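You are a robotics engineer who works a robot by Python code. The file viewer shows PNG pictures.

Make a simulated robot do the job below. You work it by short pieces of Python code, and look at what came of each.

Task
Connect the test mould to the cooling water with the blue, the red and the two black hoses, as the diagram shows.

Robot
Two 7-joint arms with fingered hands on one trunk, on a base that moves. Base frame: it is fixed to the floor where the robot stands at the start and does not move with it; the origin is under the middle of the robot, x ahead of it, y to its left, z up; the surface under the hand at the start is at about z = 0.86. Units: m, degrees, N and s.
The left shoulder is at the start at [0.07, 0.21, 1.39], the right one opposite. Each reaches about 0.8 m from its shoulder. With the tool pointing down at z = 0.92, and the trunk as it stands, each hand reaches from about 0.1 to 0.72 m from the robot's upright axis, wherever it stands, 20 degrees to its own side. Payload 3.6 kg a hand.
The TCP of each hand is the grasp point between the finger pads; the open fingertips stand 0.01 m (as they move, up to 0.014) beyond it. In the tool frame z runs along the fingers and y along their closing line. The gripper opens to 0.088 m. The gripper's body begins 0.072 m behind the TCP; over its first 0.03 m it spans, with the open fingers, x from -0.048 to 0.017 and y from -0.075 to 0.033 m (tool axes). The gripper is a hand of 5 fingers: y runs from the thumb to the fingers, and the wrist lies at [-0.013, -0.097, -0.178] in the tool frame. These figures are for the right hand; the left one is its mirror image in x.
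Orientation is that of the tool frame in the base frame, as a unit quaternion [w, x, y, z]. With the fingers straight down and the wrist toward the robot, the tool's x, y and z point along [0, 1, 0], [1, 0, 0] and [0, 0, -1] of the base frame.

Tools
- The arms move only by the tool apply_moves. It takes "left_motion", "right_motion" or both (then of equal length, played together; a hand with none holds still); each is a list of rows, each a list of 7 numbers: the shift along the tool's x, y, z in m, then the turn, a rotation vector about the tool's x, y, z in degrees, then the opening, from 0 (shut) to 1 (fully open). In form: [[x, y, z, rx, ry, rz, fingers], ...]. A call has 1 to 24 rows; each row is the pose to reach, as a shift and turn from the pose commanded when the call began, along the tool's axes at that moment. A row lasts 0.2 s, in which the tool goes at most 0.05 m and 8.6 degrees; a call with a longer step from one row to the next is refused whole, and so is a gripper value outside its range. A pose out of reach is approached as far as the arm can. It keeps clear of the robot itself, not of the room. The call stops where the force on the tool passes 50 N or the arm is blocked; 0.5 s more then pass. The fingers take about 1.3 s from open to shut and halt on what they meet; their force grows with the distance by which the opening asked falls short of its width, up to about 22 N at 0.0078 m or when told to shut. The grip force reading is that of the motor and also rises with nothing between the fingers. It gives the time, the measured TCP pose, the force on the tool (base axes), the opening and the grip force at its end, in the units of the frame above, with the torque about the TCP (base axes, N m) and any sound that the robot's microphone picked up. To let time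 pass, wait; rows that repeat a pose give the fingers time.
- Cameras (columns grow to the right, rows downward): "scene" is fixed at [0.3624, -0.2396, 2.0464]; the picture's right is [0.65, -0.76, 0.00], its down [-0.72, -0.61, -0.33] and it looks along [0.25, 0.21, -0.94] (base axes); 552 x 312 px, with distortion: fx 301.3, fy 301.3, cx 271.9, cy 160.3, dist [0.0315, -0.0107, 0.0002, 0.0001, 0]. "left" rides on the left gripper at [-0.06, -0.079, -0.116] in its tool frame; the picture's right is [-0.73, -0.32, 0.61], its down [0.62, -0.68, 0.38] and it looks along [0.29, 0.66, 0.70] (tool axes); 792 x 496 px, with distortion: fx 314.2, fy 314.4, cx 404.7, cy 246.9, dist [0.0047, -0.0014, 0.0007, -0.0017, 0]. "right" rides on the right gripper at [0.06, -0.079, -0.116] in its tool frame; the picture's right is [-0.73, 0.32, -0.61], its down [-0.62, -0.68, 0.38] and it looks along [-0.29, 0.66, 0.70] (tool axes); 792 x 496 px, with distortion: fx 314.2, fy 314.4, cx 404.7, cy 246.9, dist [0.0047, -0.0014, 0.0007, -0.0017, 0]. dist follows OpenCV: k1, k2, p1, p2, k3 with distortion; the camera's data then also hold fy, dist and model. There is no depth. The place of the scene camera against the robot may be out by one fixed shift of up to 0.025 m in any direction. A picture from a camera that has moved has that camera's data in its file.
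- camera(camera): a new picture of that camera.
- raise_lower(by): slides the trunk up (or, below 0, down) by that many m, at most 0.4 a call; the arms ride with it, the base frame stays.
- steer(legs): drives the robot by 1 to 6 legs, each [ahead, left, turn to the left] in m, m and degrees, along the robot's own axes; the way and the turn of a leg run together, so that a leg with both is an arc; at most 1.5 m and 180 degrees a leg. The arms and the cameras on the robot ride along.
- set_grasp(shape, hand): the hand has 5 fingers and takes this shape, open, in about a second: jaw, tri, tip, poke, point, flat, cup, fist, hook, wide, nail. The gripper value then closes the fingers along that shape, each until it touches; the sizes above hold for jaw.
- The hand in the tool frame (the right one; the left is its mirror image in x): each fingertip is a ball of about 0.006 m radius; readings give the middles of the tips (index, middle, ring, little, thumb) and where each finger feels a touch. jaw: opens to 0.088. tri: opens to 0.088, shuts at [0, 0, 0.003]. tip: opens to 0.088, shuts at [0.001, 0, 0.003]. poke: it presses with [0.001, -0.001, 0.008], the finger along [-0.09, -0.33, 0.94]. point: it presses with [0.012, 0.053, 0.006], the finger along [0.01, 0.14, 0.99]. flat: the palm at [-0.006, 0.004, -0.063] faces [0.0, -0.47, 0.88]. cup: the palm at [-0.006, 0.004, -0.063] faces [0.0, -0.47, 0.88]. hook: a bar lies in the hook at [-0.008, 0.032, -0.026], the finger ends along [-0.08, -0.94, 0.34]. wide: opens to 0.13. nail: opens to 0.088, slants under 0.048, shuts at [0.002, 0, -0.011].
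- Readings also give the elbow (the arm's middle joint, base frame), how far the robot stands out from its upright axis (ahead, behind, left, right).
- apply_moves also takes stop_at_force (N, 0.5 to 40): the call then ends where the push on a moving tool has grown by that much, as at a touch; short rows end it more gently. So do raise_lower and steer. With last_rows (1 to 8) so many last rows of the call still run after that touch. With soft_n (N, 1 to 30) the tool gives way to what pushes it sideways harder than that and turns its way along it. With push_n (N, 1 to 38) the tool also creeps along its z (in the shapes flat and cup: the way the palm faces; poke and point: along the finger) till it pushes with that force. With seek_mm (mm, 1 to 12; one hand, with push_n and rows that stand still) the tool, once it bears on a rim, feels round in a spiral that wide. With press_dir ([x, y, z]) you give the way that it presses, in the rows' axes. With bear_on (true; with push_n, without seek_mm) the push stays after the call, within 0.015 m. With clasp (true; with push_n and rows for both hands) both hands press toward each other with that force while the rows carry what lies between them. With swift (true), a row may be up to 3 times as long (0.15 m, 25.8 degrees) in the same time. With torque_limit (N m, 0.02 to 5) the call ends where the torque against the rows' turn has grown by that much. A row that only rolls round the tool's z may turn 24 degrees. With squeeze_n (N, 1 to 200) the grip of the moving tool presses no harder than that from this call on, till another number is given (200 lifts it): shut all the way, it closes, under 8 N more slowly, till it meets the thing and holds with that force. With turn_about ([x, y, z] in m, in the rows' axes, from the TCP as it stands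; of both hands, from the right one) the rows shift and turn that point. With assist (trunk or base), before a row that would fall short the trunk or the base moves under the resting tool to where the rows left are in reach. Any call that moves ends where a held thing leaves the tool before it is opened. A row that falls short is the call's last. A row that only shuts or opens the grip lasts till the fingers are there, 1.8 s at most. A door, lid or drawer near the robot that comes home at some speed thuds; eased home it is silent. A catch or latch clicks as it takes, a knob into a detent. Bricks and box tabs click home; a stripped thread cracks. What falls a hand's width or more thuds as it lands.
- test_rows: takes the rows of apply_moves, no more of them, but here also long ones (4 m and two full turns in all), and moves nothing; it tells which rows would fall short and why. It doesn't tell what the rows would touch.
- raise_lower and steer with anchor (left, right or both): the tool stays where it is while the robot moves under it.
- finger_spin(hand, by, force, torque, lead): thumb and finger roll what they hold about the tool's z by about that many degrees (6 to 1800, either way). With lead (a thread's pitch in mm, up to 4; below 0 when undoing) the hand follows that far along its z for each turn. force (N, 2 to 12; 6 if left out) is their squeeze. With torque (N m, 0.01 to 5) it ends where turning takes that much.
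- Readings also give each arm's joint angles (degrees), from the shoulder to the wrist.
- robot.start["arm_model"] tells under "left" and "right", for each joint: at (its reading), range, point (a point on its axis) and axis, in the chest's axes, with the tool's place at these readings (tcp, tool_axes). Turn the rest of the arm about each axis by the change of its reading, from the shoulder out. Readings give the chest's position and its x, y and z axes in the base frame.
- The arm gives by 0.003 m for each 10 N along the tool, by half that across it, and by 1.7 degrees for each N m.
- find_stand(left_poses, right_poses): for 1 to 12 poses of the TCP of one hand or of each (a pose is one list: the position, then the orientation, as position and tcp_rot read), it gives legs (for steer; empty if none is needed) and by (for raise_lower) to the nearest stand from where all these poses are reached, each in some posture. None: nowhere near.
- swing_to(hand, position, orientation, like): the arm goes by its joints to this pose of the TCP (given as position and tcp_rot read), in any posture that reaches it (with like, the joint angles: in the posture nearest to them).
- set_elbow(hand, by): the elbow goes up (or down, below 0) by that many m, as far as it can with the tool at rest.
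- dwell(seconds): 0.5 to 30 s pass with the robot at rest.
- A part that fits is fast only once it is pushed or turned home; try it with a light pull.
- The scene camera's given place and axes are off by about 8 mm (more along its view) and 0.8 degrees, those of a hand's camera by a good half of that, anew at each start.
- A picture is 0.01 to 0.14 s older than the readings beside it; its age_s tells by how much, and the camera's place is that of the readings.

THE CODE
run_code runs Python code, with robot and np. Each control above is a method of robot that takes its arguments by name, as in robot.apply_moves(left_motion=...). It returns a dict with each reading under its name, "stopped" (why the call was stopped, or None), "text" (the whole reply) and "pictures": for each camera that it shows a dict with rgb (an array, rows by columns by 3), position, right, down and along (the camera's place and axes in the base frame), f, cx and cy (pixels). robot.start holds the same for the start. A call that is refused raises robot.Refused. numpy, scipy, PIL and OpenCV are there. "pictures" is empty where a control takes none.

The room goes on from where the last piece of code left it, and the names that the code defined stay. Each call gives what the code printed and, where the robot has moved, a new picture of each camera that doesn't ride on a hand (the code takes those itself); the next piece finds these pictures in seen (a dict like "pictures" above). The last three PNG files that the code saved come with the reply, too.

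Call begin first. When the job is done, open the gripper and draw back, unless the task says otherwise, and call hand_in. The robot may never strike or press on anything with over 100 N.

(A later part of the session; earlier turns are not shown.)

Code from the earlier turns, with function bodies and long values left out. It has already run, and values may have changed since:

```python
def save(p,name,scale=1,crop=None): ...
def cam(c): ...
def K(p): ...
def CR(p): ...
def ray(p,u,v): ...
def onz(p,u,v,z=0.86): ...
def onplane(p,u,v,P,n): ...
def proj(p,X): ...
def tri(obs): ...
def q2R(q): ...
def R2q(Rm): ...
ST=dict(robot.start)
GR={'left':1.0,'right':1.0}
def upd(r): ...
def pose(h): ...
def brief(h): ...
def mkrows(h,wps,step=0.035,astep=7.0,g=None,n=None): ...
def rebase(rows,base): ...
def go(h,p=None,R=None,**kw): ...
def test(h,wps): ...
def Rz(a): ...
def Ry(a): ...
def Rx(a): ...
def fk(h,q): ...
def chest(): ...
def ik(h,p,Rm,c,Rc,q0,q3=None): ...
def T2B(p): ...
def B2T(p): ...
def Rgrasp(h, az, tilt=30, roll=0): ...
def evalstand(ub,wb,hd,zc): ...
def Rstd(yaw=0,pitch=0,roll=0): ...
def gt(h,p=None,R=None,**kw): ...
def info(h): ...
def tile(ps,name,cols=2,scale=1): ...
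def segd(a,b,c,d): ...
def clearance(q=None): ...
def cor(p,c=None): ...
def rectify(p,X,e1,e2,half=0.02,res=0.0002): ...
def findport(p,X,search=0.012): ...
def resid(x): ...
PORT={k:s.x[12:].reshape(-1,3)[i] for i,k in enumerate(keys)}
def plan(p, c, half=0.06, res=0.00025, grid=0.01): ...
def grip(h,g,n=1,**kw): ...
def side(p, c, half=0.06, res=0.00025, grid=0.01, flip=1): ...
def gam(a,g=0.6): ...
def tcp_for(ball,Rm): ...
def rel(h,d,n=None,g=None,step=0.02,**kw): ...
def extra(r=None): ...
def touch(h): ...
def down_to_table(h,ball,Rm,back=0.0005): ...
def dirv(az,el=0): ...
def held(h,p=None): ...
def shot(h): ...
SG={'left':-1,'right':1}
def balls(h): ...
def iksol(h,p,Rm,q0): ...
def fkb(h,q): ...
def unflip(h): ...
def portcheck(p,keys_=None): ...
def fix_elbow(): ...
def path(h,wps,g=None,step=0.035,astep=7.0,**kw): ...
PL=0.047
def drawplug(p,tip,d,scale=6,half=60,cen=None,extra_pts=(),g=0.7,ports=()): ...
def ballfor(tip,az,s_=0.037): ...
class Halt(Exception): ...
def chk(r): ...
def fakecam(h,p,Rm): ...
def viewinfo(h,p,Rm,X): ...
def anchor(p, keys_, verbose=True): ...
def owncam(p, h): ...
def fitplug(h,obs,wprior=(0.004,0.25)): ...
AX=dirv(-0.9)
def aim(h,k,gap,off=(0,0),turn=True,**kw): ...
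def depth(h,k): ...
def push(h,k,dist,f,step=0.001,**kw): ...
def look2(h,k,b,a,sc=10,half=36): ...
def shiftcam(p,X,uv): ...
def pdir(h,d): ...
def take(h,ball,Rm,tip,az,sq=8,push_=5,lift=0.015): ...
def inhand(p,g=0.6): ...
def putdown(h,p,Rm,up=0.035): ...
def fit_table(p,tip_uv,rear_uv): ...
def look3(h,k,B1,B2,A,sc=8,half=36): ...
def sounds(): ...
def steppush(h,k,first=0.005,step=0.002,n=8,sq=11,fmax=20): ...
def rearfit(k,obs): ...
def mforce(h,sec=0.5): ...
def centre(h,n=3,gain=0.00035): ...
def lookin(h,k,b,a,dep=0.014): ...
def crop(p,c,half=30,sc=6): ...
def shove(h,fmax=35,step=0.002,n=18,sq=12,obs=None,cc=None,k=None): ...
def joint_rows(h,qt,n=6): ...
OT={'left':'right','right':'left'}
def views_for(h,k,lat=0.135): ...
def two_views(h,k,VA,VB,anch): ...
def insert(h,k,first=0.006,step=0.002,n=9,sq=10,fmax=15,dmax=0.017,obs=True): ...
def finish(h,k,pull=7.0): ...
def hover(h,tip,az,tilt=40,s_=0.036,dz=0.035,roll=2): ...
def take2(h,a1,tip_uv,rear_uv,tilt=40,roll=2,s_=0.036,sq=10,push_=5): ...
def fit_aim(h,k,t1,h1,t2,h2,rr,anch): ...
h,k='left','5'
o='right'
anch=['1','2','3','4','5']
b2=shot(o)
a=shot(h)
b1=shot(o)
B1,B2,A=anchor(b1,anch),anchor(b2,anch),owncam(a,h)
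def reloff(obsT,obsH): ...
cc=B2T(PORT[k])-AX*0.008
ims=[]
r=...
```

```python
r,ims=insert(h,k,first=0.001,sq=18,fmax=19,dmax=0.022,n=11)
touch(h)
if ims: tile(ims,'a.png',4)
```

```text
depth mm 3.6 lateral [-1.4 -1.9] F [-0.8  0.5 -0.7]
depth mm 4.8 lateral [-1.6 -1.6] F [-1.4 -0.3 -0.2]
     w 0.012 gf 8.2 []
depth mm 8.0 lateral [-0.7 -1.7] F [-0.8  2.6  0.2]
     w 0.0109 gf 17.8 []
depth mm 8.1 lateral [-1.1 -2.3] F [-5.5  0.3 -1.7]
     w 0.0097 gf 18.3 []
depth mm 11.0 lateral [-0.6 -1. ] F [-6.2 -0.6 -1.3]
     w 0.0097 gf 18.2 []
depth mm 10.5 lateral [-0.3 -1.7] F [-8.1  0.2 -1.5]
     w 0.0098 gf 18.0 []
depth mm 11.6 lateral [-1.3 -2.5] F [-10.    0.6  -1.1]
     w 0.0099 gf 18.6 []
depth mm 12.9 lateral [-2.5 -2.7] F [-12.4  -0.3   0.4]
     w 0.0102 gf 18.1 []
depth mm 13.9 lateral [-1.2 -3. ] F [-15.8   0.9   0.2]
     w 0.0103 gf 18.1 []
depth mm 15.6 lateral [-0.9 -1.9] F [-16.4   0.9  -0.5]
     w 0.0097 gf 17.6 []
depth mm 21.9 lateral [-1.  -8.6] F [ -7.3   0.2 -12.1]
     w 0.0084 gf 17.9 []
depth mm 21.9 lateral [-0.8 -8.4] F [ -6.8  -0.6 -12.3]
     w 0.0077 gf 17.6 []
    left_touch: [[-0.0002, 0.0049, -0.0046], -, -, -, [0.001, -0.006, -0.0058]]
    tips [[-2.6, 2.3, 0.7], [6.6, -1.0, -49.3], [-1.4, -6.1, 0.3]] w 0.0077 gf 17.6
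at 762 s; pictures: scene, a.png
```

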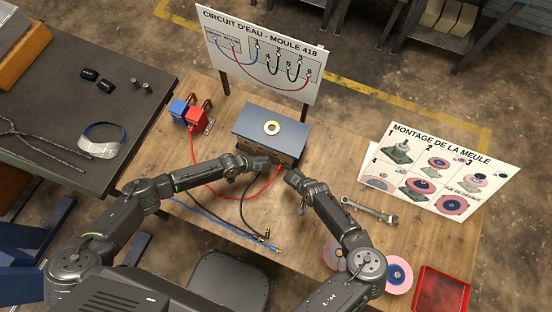

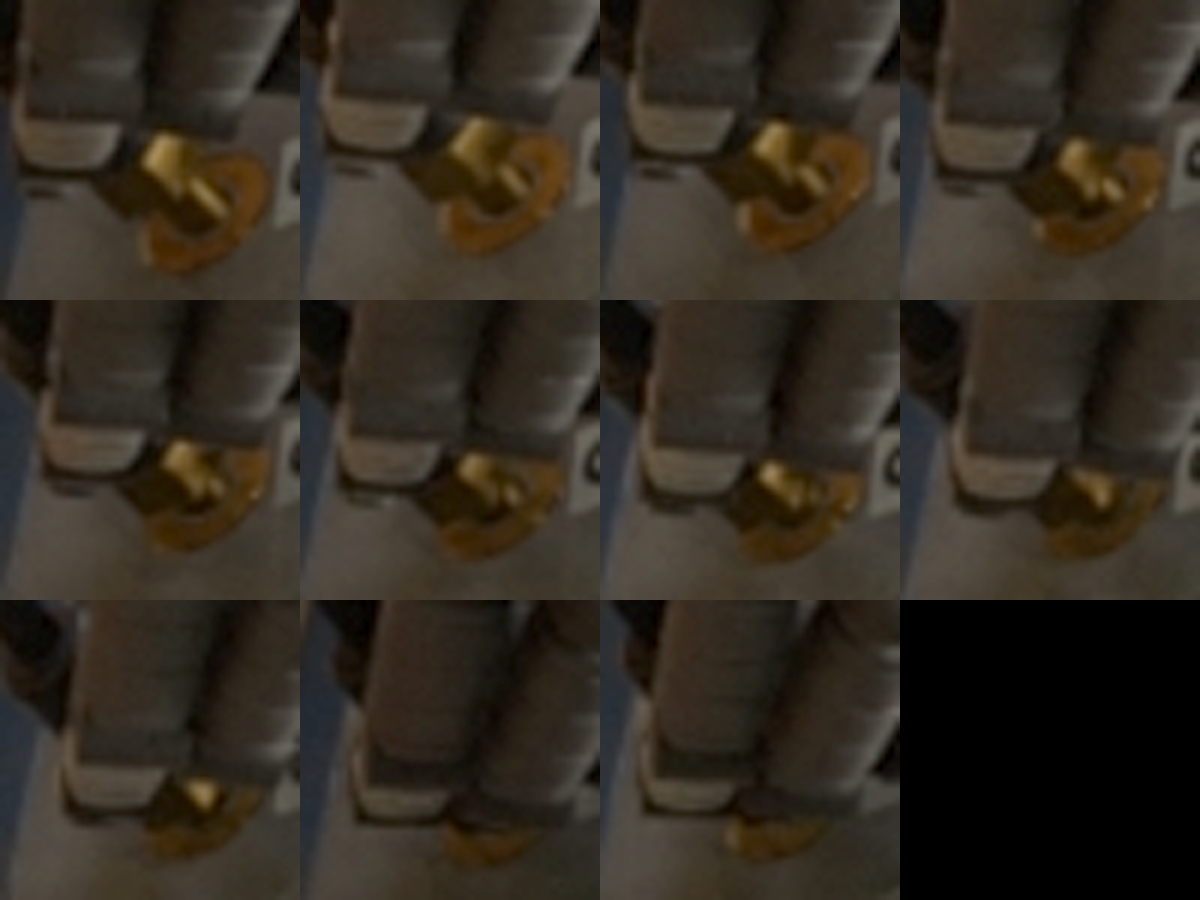

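```python
print(sounds())
grip(h,0.15,squeeze_n=8);print(sounds());grip(h,0.32);info(h);touch(h)
rel(h,[-0.008,0,0.0],n=2);rel(h,[-0.012,0,0.04]);info(h)
b1=shot(o);a=shot(h)
B1=anchor(b1,anch)
tile([drawplug(B1,B2T(PORT[k])+AX*0.014,AX,scale=10,half=36,ports=k),drawplug(owncam(a,h),B2T(PORT[k])+AX*0.014,AX,scale=10,half=36,ports=k)],'a.png',2)
```

```text
[]
[]
left T [ 0.6399 -0.1897  0.9031] elb [0.31 0.08 1.15] F [ 0.2 -0.3  0.3] w 0.0265 gf 0.0 j [42, 17, -68, 62, 59, -19, -68]
    tips [[-0.3, 19.7, 2.9], [6.7, -3.2, -40.3], [-0.4, -20.5, 2.5]] w 0.0265 gf 0.0
left T [ 0.6255 -0.1911  0.9506] elb [0.3  0.1  1.14] F [-0.2  0.5  0. ] w 0.0267 gf 0.1 j [40, 21, -62, 77, 45, -29, -55]
anchored 1 [ 0.4 -0.2  0.1]
at 768 s; pictures: scene, a.png
```

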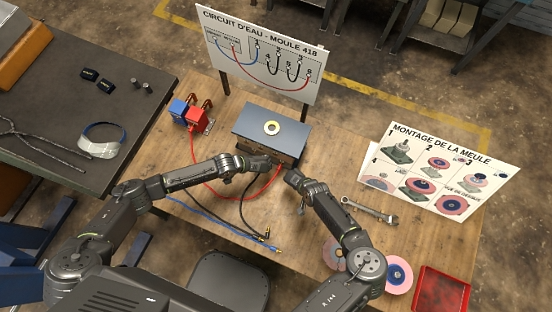

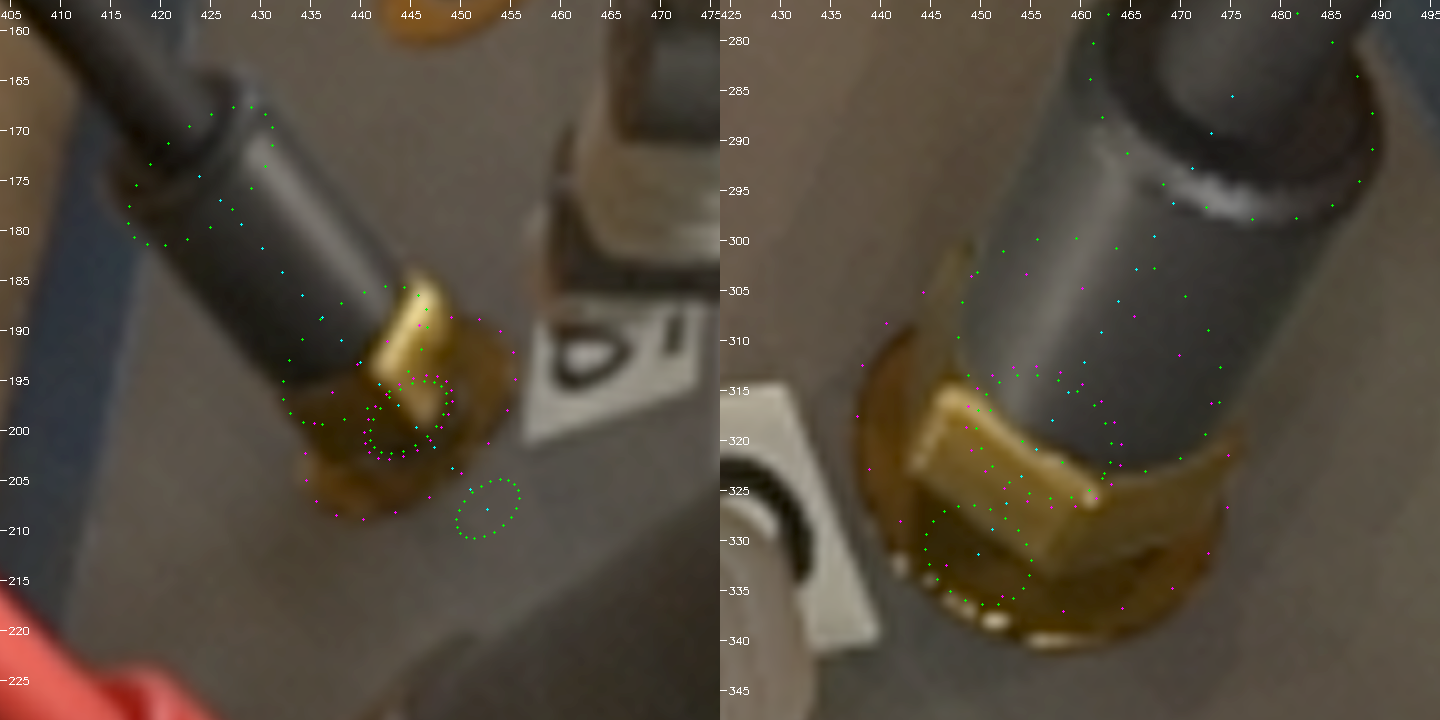

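```python
print(SG)
P=B2T(PORT[k]);Rm=Rgrasp(h,-1,62,SG[h]*4);ball=P-AX*0.047+[0,0,-0.0005]
tg=tcp_for(ball,Rm)
chk(gt(h,tg+[-0.005,0,0.03],Rm,step=0.015,astep=5))
chk(gt(h,tg,Rm,step=0.005,stop_at_force=3))
balls(h)
b1=shot(o);a=shot(h)
tile([drawplug(anchor(b1,anch),P+AX*0.0115,AX,scale=7,half=50,ports=k,cen=ball),drawplug(owncam(a,h),P+AX*0.0115,AX,scale=7,half=50,ports=k,cen=ball)],'a.png',2)
```

```text
{'left': -1, 'right': 1}
left T [ 0.599  -0.1908  0.9428] elb [0.23 0.1  1.1 ] F [-0.8 -0.1 -0.4] w 0.0267 gf 0.1 j [24, 21, -54, 82, 21, -11, -58]
left T [ 0.6057 -0.1903  0.9144] elb [0.24 0.09 1.1 ] F [0.2 0.  0.1] w 0.0267 gf 0.0 j [26, 20, -58, 74, 22, -4, -57]
balls [[0.6077, -0.2101, 0.9142], [0.5733, -0.1847, 0.9389], [0.6081, -0.17, 0.9114]]
anchored 2 [ 0.4 -0.2  0.1]
at 772 s; pictures: scene, a.png
```

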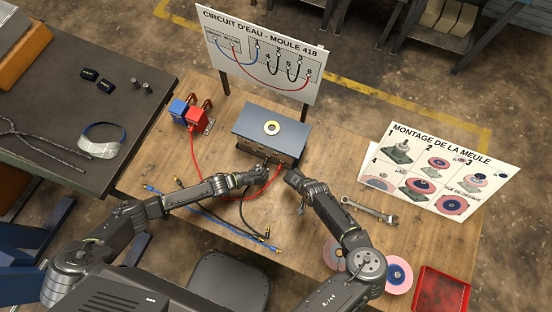

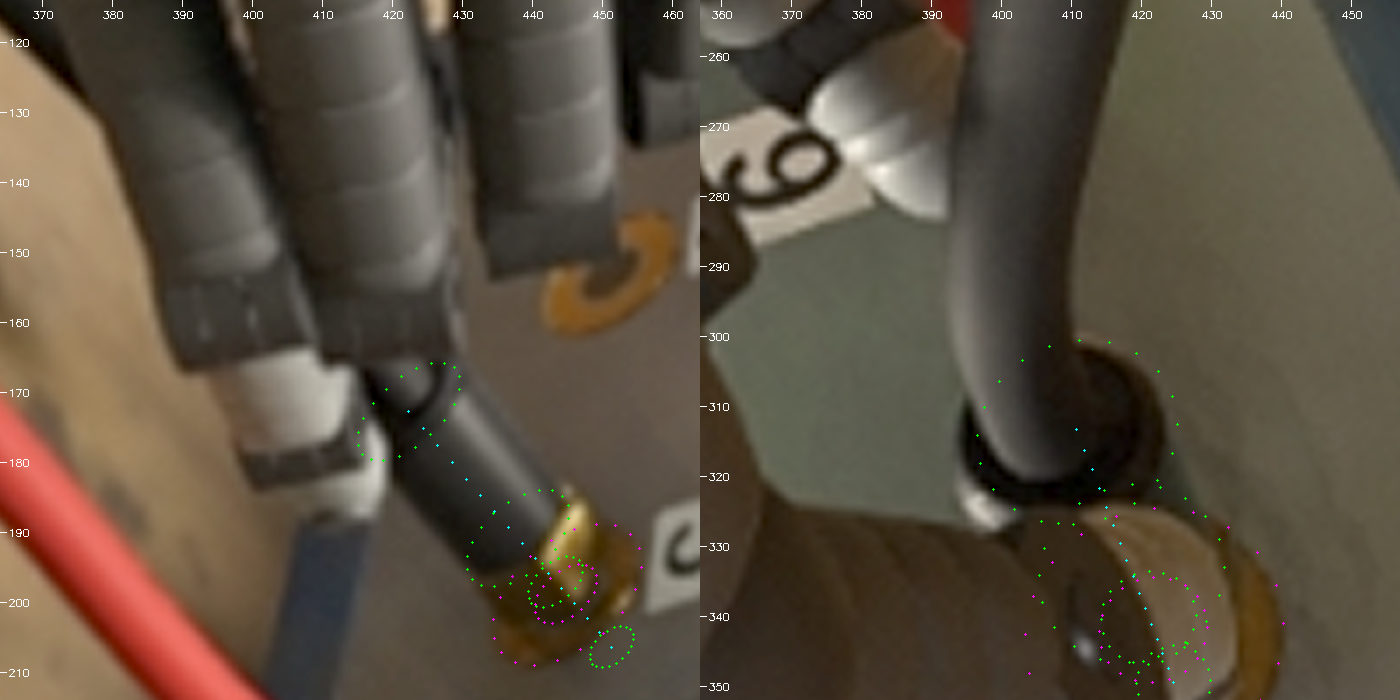

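```python
Rm=Rgrasp(h,-1,62,0);tg=tcp_for(P-AX*0.046+[0,0,0.0003],Rm)
chk(gt(h,tg,Rm,step=0.005,stop_at_force=3))
grip(h,0.04,n=2,squeeze_n=10);touch(h);balls(h);info(h)
b1=shot(o);a=shot(h)
tile([drawplug(anchor(b1,anch),P+AX*0.0115,AX,scale=7,half=50,ports=k,cen=ball),drawplug(owncam(a,h),P+AX*0.0115,AX,scale=7,half=50,ports=k,cen=ball)],'a.png',2)
```

```text
left T [ 0.6065 -0.1904  0.9156] elb [0.24 0.09 1.1 ] F [-0.4  0.7  0.3] w 0.0267 gf 0.0 j [26, 19, -56, 75, 20, -9, -59]
    tips [[-1.6, 7.9, 3.9], [7.2, -2.7, -47.9], [-0.7, -9.4, 2.6]] w 0.0052 gf 4.5
balls [[0.6091, -0.198, 0.912], [0.5676, -0.1865, 0.9439], [0.6087, -0.1807, 0.9134]]
left T [ 0.6066 -0.19    0.9152] elb [0.24 0.09 1.1 ] F [-1.2  0.8 -0.7] w 0.0052 gf 4.5 j [26, 19, -57, 75, 20, -9, -59]
anchored 3 [ 0.4 -0.3 -0. ]
at 776 s; pictures: scene, a.png
```

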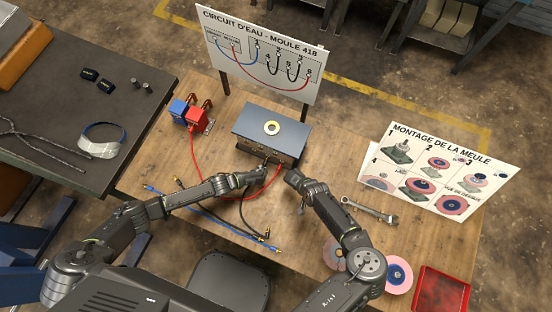

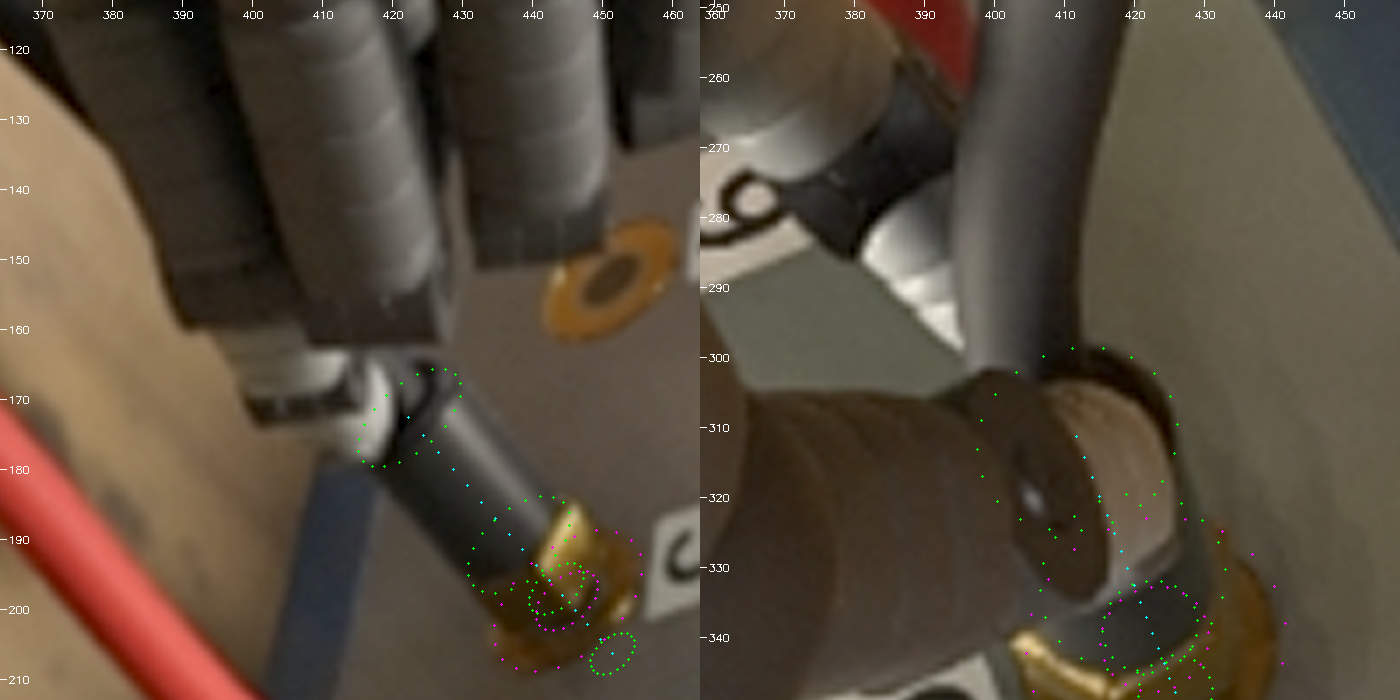

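```python
def shove2(h,k,fmax=30,step=0.002,n=18,sq=12,g=0.0):
    o=OT[h];cc=B2T(PORT[k])-AX*0.018;ims=[];Fp=0;lat=np.zeros(3);GR[h]=g
    for i in range(n):
        r=rel(h,AX*step+lat,n=1,squeeze_n=sq);snd=sounds();F=B2T(ST[h+'_force'])
        p,Rl=pose(h);bs=[B2T(p+Rl@np.array(ST[h+'_fingertips'][j]))-B2T(PORT[k]) for j in (0,4)]
        print(i,'balls',[(x*1000).round(1).tolist() for x in bs],'F',F.round(1),'gf',ST[h+'_grip_force'],snd)
        l=F-AX*(F@AX);lat=np.clip(l*0.0002,-0.0007,0.0007) if np.linalg.norm(l)>1.5 else np.zeros(3)
        ims.append(crop(shot(o),cc,25,6))
        if r['stopped'] or snd or -F[0]>fmax or np.hypot(F[1],F[2])>8 or -F[0]<Fp-6: break
        Fp=-F[0]
    return r,ims
rel(h,[0,0,0.001],n=1)
r,ims=shove2(h,k,fmax=28,g=0.02)
touch(h);tile(ims,'a.png',4)
```

```text
0 balls [[-46.3, -6.5, 0.7], [-46.9, 11.6, 0.5]] F [-5.1  0.8 -0.3] gf 1.0 []
1 balls [[-45.4, -6.1, -0.8], [-46.0, 12.0, -0.9]] F [-8.6  0.6  1. ] gf 0.3 []
2 balls [[-45.5, -7.3, 0.9], [-45.8, 11.3, 0.8]] F [-9.   0.5  0.2] gf 0.1 []
3 balls [[-43.3, -7.4, 0.5], [-43.7, 11.2, 0.3]] F [-14.1  -0.7  -0.1] gf 3.7 []
4 balls [[-41.3, -6.8, -1.3], [-40.9, 10.8, 0.2]] F [-11.7   0.6  -0.1] gf 1.7 ['heard: snap']
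    tips [[-1.6, 6.4, 3.7], [7.0, -3.1, -44.9], [-0.3, -11.3, 3.0]] w 0.0014 gf 1.7
at 781 s; pictures: scene, a.png
```

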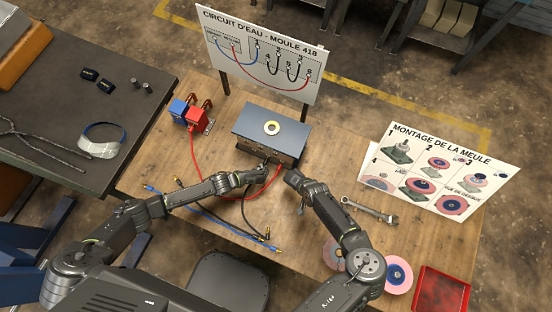

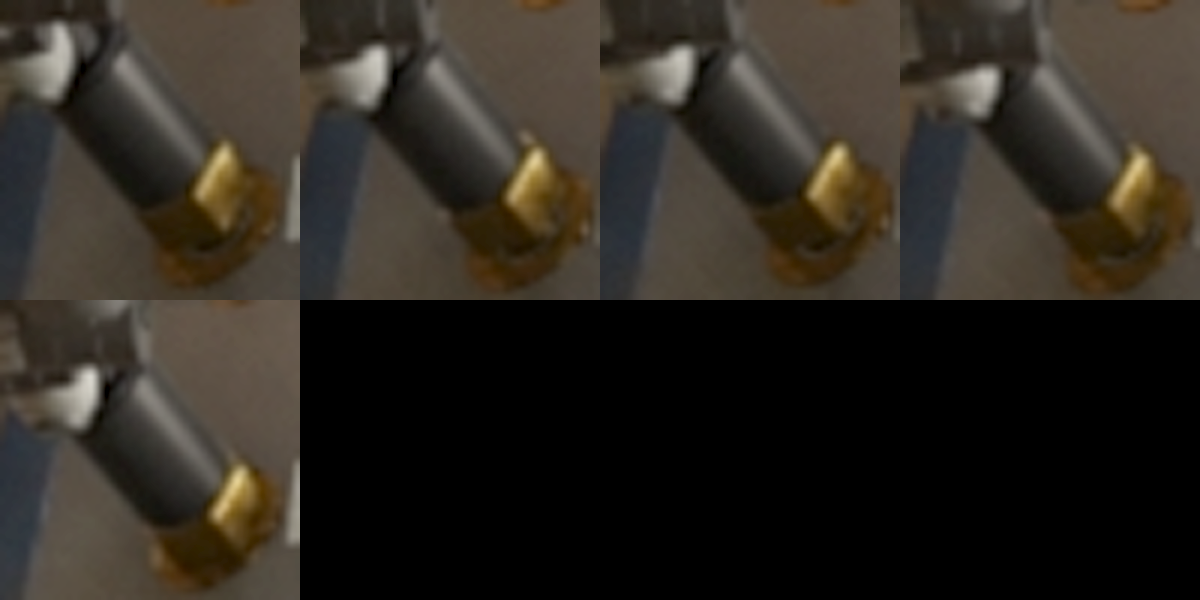

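```python
def finish2(h,k,pull=6.0):
    r=rel(h,AX*0.001,n=1);print(B2T(ST[h+'_force']).round(1),sounds())
    rel(h,-AX*0.005,n=2);grip(h,0.0,squeeze_n=12)
    for i in range(5):
        r=rel(h,-AX*0.002,n=1);F=B2T(ST[h+'_force']);print('pull',F.round(1),sounds())
        if F[0]>pull or r['stopped'] or sounds(): break
    im=crop(shot(OT[h]),B2T(PORT[k])-AX*0.018,25,8)
    rel(h,AX*0.003,n=1);grip(h,0.32);rel(h,[-0.006,0,0.04])
    return [im,crop(shot(OT[h]),B2T(PORT[k])-AX*0.018,25,8)]
tile(finish2(h,k),'a.png',2);info(h)
```

```text
[-12.2  -0.1   0.5] []
pull [-1.2 -0.9 -0.4] []
pull [ 3.5 -0.1  0.4] []
pull [ 5.5  0.3 -0.3] []
pull [ 9.7 -1.8 -0.6] []
left T [ 0.6022 -0.1905  0.956 ] elb [0.24 0.11 1.1 ] F [ 0.4 -0.2 -0.4] w 0.0314 gf 0.1 j [25, 22, -54, 86, 18, -17, -57]
at 791 s; pictures: scene, a.png
```

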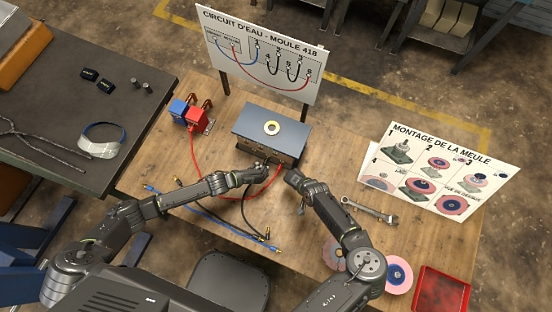

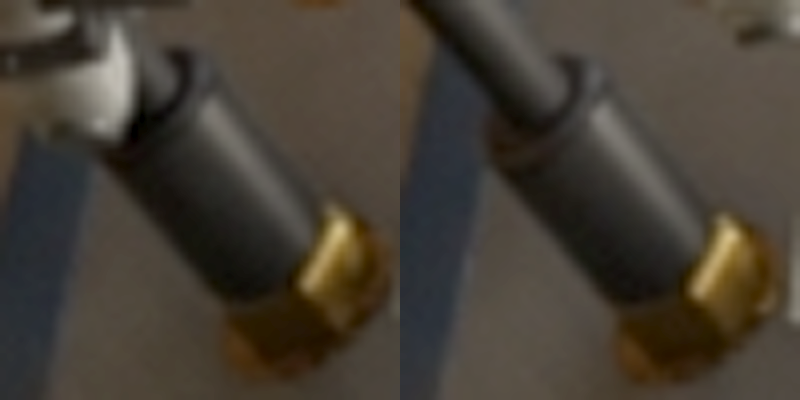

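```python
chk(gt('left',[0.57,-0.15,1.0],Rgrasp('left',0,40,0),step=0.025))
chk(gt('left',[0.50,0.03,0.99],Rgrasp('left',20,35,0),step=0.03));print(clearance())
a=shot('left');A=owncam(a,'left')
save(plan(A,[0.46,0.09,0.869],half=0.12,res=0.0004,grid=0.02),'b.png');save(a,'a.png')
```

```text
left T [ 0.5691 -0.15    0.9995] elb [0.26 0.16 1.15] F [0.7 0.8 0.3] w 0.0314 gf 0.0 j [35, 34, -57, 101, 43, -41, -50]
left T [0.498  0.0309 0.991 ] elb [0.15 0.27 1.2 ] F [ 1.  -0.  -0.9] w 0.0314 gf 0.1 j [12, 61, -42, 118, 36, -34, -29]
0.13689225970561622
at 795 s; pictures: scene, b.png, a.png
```

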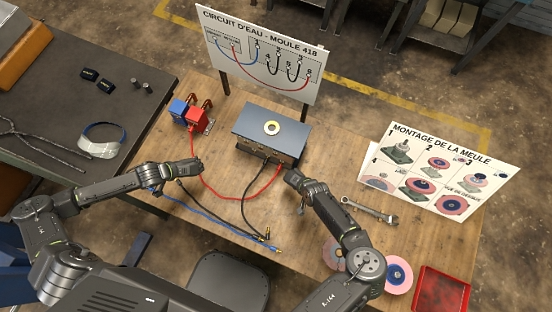

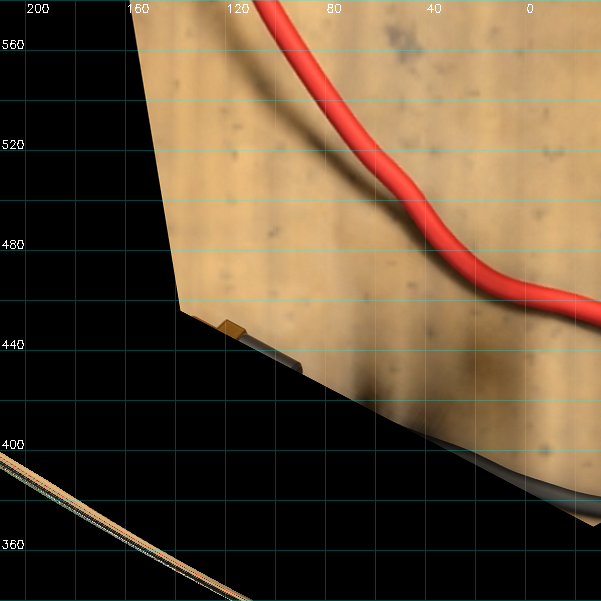

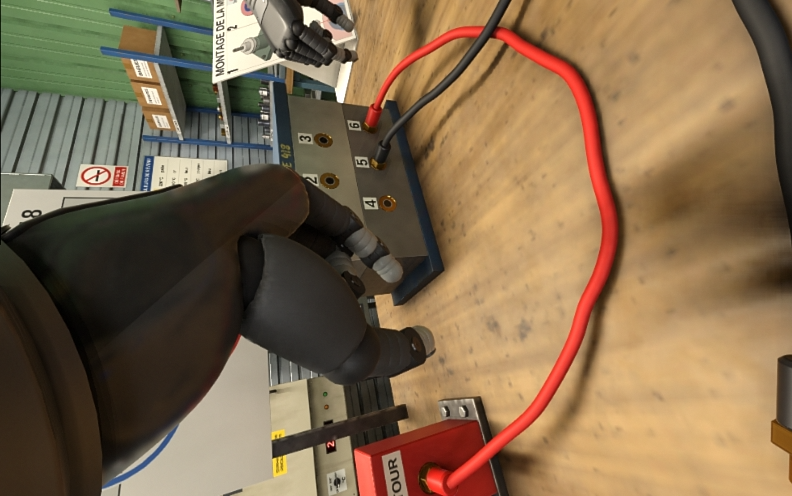

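```python
h='left';tip=np.array([0.452,0.135,0.869]);az=58
ball=ballfor(tip,az,0.036);Rm=Rgrasp(h,az,40,SG[h]*2)
print(test(h,[(T2B(tcp_for(ball,Rm)+[0,0,0.035]),Rm),(T2B(tcp_for(ball,Rm)),Rm)]))
q,e,el=iksol(h,tcp_for(ball,Rm),Rm,ST['left_joint angles']);print(q.round(),e,el,clearance(q))
```

```text
every row is in reach
left fingertips at the last pose, as now bent (base frame): [[0.406, 0.217, 0.869], [0.376, 0.202, 0.906], [0.375, 0.21, 0.92], [0.374, 0.214, 0.931], [0.366, 0.228, 0.869]]
[ -8.  50. -42. 107. -30. -46.  35.] 6.798133807563181e-13 [0.0913 0.2354 1.1468] 0.20654522592162788
at 795 s; pictures: scene
```

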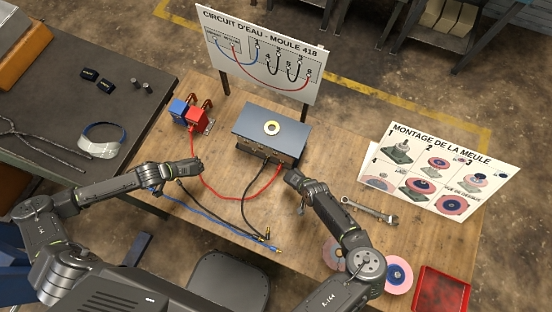

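```python
chk(gt(h,[0.46,0.07,0.95],Rgrasp(h,45,38,0),step=0.025))
ball,Rm=hover(h,tip,az);print(clearance())
a1=shot(h)
save(drawplug(owncam(a1,h),tip,dirv(az),scale=8,half=55),'a.png')
```

```text
left T [0.4618 0.0675 0.9495] elb [0.08 0.23 1.14] F [ 0.1  0.2 -0.5] w 0.0313 gf 0.1 j [-11, 47, -24, 120, 0, -45, -5]
left T [0.4311 0.1038 0.9075] elb [0.03 0.19 1.12] F [-0.7 -0.6  0.6] w 0.0313 gf 0.1 j [-22, 36, -16, 115, -19, -42, 5]
0.2372042127870898
at 798 s; pictures: scene, a.png
```

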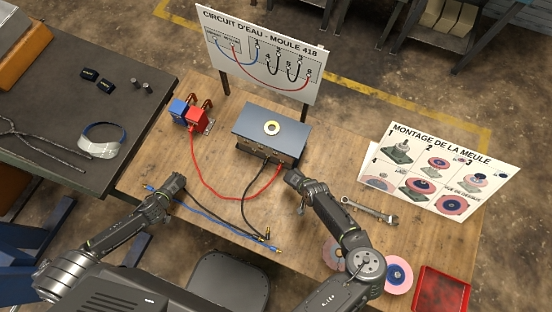

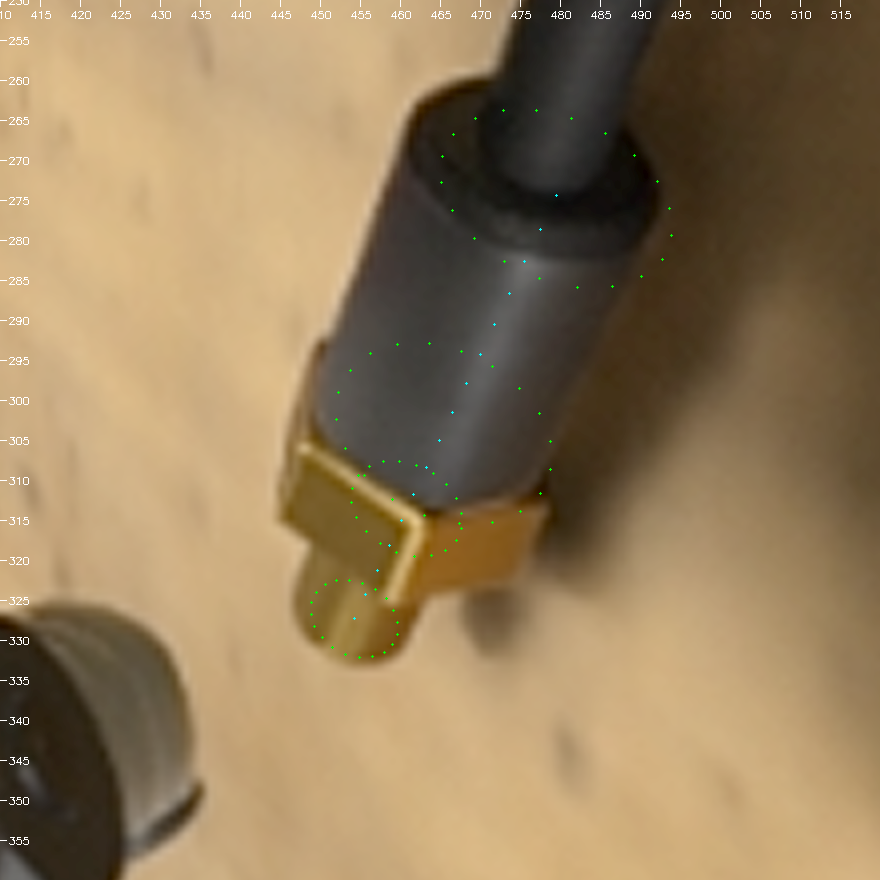

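```python
a0=take2(h,a1,(453.7,326.5),(476.7,271))
a=shot(h);print(clearance())
tile([drawplug(owncam(a0,h),*held(h,a0),scale=6,half=50),drawplug(owncam(a,h),*held(h,a),scale=6,half=50)],'a.png',2)
```

```text
len 0.0468
[0.4527 0.1349 0.869 ] 60.5
STOPPED stopped in row 7 (left hand): the force on the tool changed by as much as was asked; the commanded pose now lies on the row's line, as far along as the tool got
    left_touch: [[-0.0005, 0.0103, 0.0053], -, -, -, [0.0005, -0.0081, 0.0026]]
    tips [[0.2, 12.1, 3.8], [7.3, -3.2, -43.9], [0.9, -12.3, 1.5]] w 0.0106 gf 6.8
balls [[0.4471, 0.0978, 0.8673], [0.42, 0.0841, 0.9078], [0.4253, 0.109, 0.8685]]
    left_touch: [[-0.0001, 0.0084, 0.0024], -, -, -, [0.001, -0.0075, 0.0024]]
    tips [[0.2, 11.4, 3.9], [6.8, -2.9, -47.7], [1.0, -11.6, 3.1]] w 0.0099 gf 6.3
0.25863610356253647
at 807 s; pictures: scene, a.png
```

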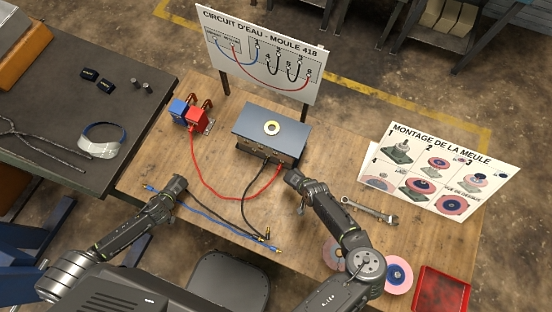

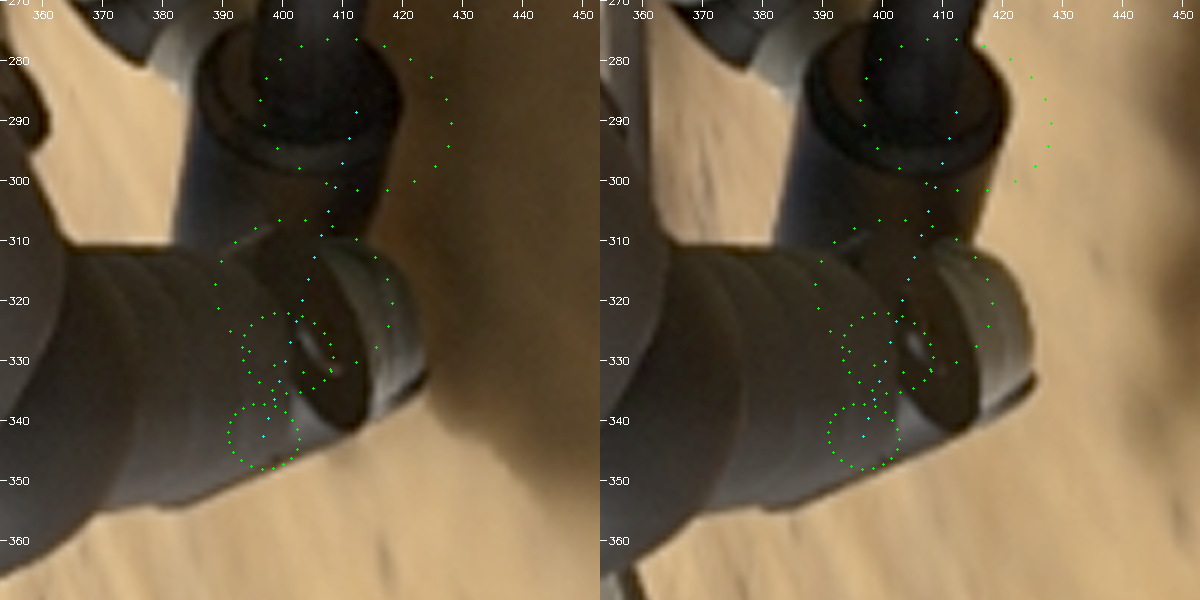

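```python
k='4'
for pp,az_ in [([0.445,0.08,0.925],55),([0.49,0.0,0.935],35),([0.545,-0.085,0.93],14),([0.59,-0.128,0.917],0)]:
    chk(gt(h,pp,Rgrasp(h,az_,40,SG[h]*2),step=0.02,astep=5));touch(h)
chk(aim(h,k,0.012,step=0.012,astep=5));depth(h,k)
P=B2T(PORT[k])
for pp,Rr in [([0.59,-0.29,0.965],Rgrasp(o,-15,15)),([0.60,-0.275,0.975],Rgrasp(o,-10,15)),([0.63,-0.23,1.075],Rgrasp(o,-5,5))]:
    viewinfo('right',np.array(pp),Rr,P-AX*0.015)
b=shot(o);save(b,'b.png')
```

```text
left T [0.4437 0.0799 0.9249] elb [0.05 0.19 1.11] F [-0.9 -0.7  0.4] w 0.0098 gf 6.0 j [-19, 36, -19, 118, -16, -45, 1]
    left_touch: [[0.0003, 0.0082, 0.0033], -, -, -, [0.0012, -0.0077, 0.002]]
    tips [[0.2, 11.4, 3.9], [6.8, -2.9, -47.7], [1.2, -12.8, 2.1]] w 0.0098 gf 6.0
left T [0.4895 0.0005 0.937 ] elb [0.11 0.2  1.12] F [-0.1 -0.2  0.2] w 0.0092 gf 5.8 j [-2, 40, -34, 114, -1, -41, -12]
    left_touch: [[0.0002, 0.0079, 0.0037], -, -, -, [0.0015, -0.0078, 0.002]]
    tips [[-1.0, 10.4, 3.6], [7.2, -2.2, -49.2], [1.8, -12.5, 2.7]] w 0.0092 gf 5.8
left T [ 0.5465 -0.0837  0.9285] elb [0.21 0.19 1.13] F [-0.6 -0.  -1.1] w 0.0095 gf 6.3 j [22, 39, -55, 99, 23, -30, -31]
    left_touch: [[-0.001, 0.007, 0.0033], -, -, -, [0.0012, -0.0081, 0.0021]]
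    tips [[-2.4, 11.2, 2.7], [7.2, -2.2, -49.2], [0.8, -12.5, 2.7]] w 0.0095 gf 6.3
left T [ 0.5895 -0.1275  0.9173] elb [0.29 0.17 1.18] F [ 0.4  0.2 -0.1] w 0.0085 gf 6.0 j [45, 35, -80, 82, 55, -16, -53]
    left_touch: [[-0.0009, 0.0079, 0.0033], -, -, -, [0.0017, -0.007, 0.002]]
    tips [[-2.3, 10.4, 4.0], [7.2, -2.2, -49.2], [2.8, -11.1, 1.6]] w 0.0085 gf 6.0
depth mm -12.7 lateral [-1.3  0.4] F [ 0.5 -0.1  0. ]
[ 0.59  -0.29   0.965] cam [ 0.48  -0.345  1.066] px [419. 178.] dist 0.308 dir [ 0.52  0.69 -0.5 ] ik 0.0 [56, 36, -80, 83, 73, -38, -37] [ 0.32 -0.56  1.22]
[ 0.6   -0.275  0.975] cam [ 0.495 -0.339  1.076] px [409. 197.] dist 0.302 dir [ 0.48  0.69 -0.54] ik 0.0 [59, 33, -80, 79, 80, -40, -47] [ 0.34 -0.55  1.22]
[ 0.63  -0.23   1.075] cam [ 0.55  -0.305  1.191] px [329. 264.] dist 0.34 dir [ 0.27  0.51 -0.82] ik 0.0 [73, 23, -80, 65, 100, -58, -53] [ 0.38 -0.5   1.28]
at 815 s; pictures: scene, b.png
```

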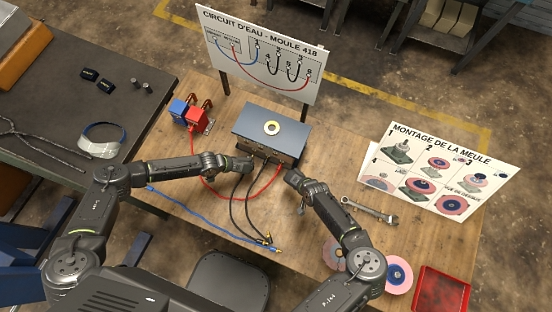

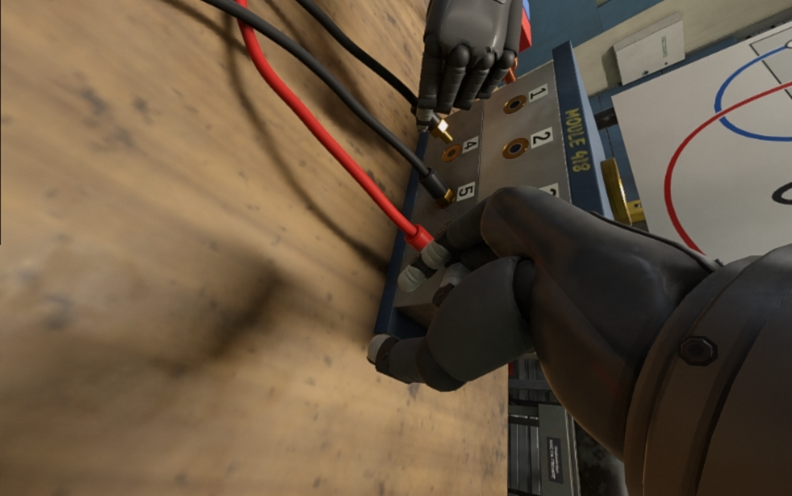

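```python
anch=['1','2','3','4']
VH=([0.63,-0.235,1.075],Rgrasp(o,-5,5));VL=([0.595,-0.275,0.965],Rgrasp(o,-13,15));VM=([0.60,-0.275,1.05],Rgrasp(o,-10,10))
chk(gt(o,[0.592,-0.31,1.0],Rgrasp(o,-13,13)));chk(gt(o,*VM));chk(gt(o,*VH));b2=shot(o)
chk(gt(o,*VM));chk(gt(o,*VL));b1=shot(o);a=shot(h);touch(h)
B1,B2,A=anchor(b1,anch),anchor(b2,anch),owncam(a,h);look3(h,k,B1,B2,A,sc=10,half=26)
```

```text
right T [ 0.5916 -0.3085  1.0011] elb [ 0.35 -0.58  1.32] F [-1.  -0.2 -1. ] w 0.0298 gf 0.0 j [82, 39, -113, 87, 98, -24, -41]
right T [ 0.6005 -0.2764  1.051 ] elb [ 0.37 -0.56  1.33] F [ 0.5 -0.1  0.5] w 0.0298 gf 0.1 j [86, 36, -108, 85, 107, -34, -45]
right T [ 0.6291 -0.2368  1.0737] elb [ 0.39 -0.51  1.33] F [-0.4 -0.9  0.2] w 0.0298 gf 0.0 j [84, 24, -101, 67, 118, -47, -57]
right T [ 0.6014 -0.2756  1.0498] elb [ 0.37 -0.56  1.33] F [ 0.4  0.5 -0.6] w 0.0298 gf 0.1 j [86, 35, -108, 85, 106, -34, -44]
right T [ 0.593  -0.2732  0.966 ] elb [ 0.37 -0.54  1.3 ] F [-0.1 -0.3  1. ] w 0.0298 gf 0.1 j [80, 31, -118, 82, 93, -18, -34]
    left_touch: [[0.0, 0.0075, 0.0022], -, -, -, [0.0016, -0.0077, 0.0024]]
    tips [[-0.5, 10.2, 2.8], [7.2, -2.2, -49.2], [1.2, -11.8, 3.1]] w 0.0104 gf 5.8
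anchored 2 [-0.4  0.4  0.1]
anchored 3 [-0.5 -0.2 -0.3]
at 822 s; pictures: scene, s.png
```

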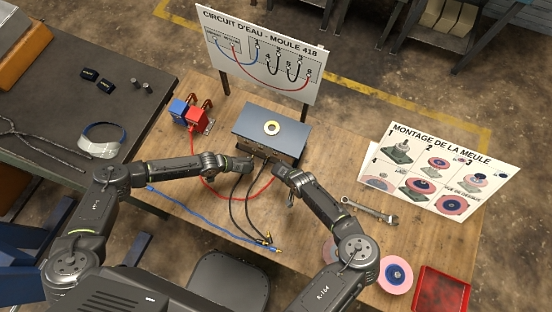

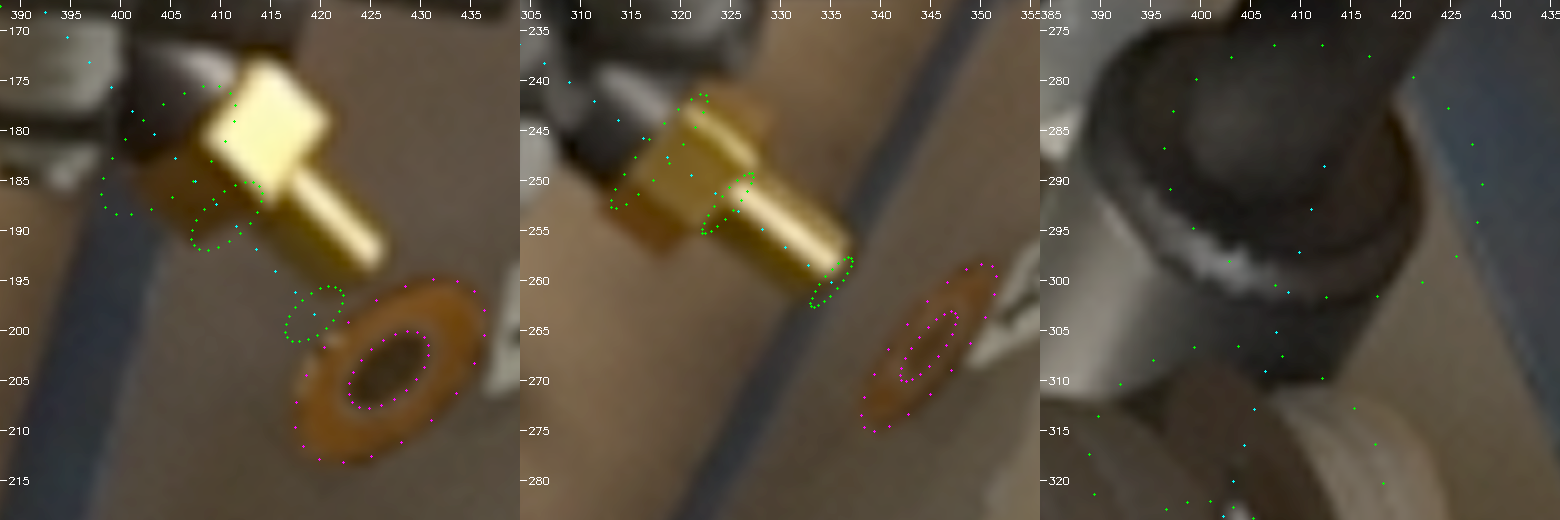

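```python
def refit(h,k,t1,h1,t2,h2,rr,anch,VH,VM,VL):
    global B1,B2,A
    o=OT[h]
    fitplug(h,[(B1,0,t1,0.6),(B1,0.0135,h1,0.9),(B2,0,t2,0.6),(B2,0.0135,h2,0.9),(A,PL,rr,1.5)],wprior=(0.004,0.4))
    chk(aim(h,k,0.010));chk(aim(h,k,0.004,turn=False,stop_at_force=2));depth(h,k);touch(h)
    chk(gt(o,*VM));chk(gt(o,*VH));b2=shot(o)
    chk(gt(o,*VM));chk(gt(o,*VL));b1=shot(o);a=shot(h);depth(h,k)
    B1,B2,A=anchor(b1,anch),anchor(b2,anch),owncam(a,h);look3(h,k,B1,B2,A,sc=10,half=26)
refit(h,k,(422.8,194.3),(414.5,186),(334.3,259.3),(324.3,252),(405.5,286.3),anch,VH,VM,VL)
```

```text
res [ 0.2  2.8 -0.9 -0.3  0.6 -1.5  0.2 -2.1  0.2 -0.4  0.1  0.1 -1.5 -0.2 -0.2] sd [0.4 1.1 1.2 1.5 2. ]
tip [ 0.6414 -0.1361  0.9202] az -5.8 el 4.2 grip point in tool [-0.5 -0.5 -3.5]
depth mm -5.4 lateral [-0.5 -0.7] F [-0.3  0.5  0.2]
    left_touch: [[0.0, 0.0077, 0.0031], -, -, -, [0.0012, -0.0065, 0.0021]]
    tips [[-0.8, 11.4, 3.7], [7.2, -2.2, -49.2], [0.9, -10.9, 3.2]] w 0.0086 gf 5.9
right T [ 0.6001 -0.2745  1.0497] elb [ 0.37 -0.56  1.34] F [ 0.3  0.3 -0.1] w 0.0298 gf 0.1 j [87, 35, -110, 85, 107, -33, -44]
right T [ 0.6305 -0.2346  1.0735] elb [ 0.39 -0.5   1.33] F [ 0.5 -0.5 -0.6] w 0.0298 gf 0.1 j [84, 24, -100, 66, 118, -47, -57]
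right T [ 0.6001 -0.2773  1.0511] elb [ 0.37 -0.56  1.34] F [-0.2 -0.6 -0.7] w 0.0298 gf 0.0 j [86, 35, -109, 85, 107, -33, -45]
right T [ 0.5949 -0.2746  0.9646] elb [ 0.37 -0.54  1.3 ] F [-0.3  0.6  0.7] w 0.0298 gf 0.1 j [80, 31, -117, 81, 93, -18, -35]
depth mm -5.3 lateral [-0.4 -0.6] F [ 0.2  0.  -0.6]
anchored 1 [ 0.2 -0.3 -0.3]
anchored 2 [-0.3 -0.2 -0.2]
at 830 s; pictures: scene, s.png
```

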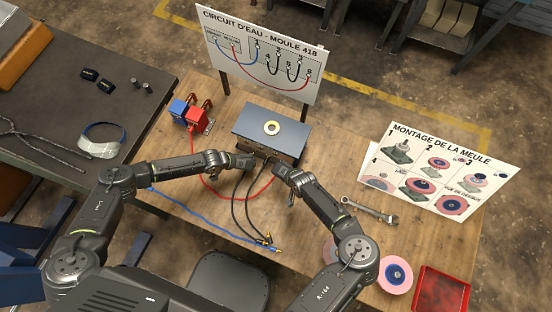

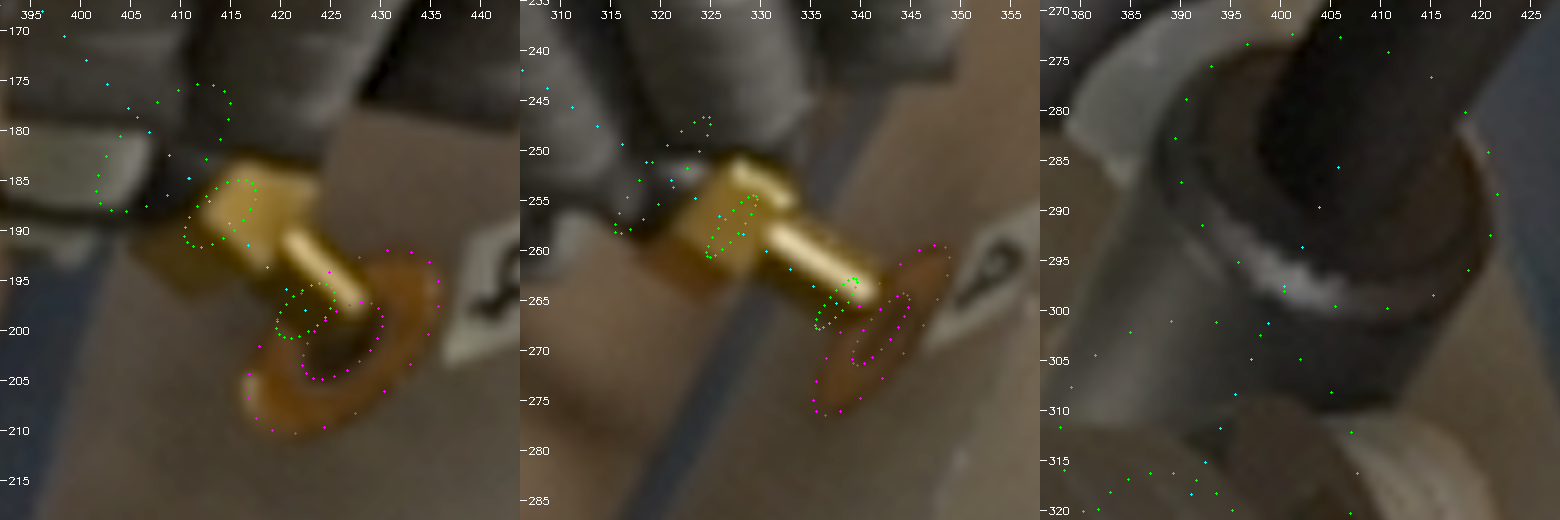

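```python
d1=reloff([(B1,(425.3,198.5)),(B2,(339.5,266))],[(B1,(426.2,201)),(B2,(342,268))])
d2=reloff([(B1,(417.5,191)),(B2,(329,259.5))],[(B1,(426.2,201)),(B2,(342,268))])
```

```text
tip-hole mm [-4.3 -1.2  2.1] res [0. 0.] [0.1 0.1] hole-PORT [-0.1 -0.2  0.1]
tip-hole mm [-17.6  -3.1   2.8] res [0.4 0.4] [0.1 0.1] hole-PORT [-0.1 -0.2  0.1]
at 830 s; pictures: none, as the robot has not moved
```

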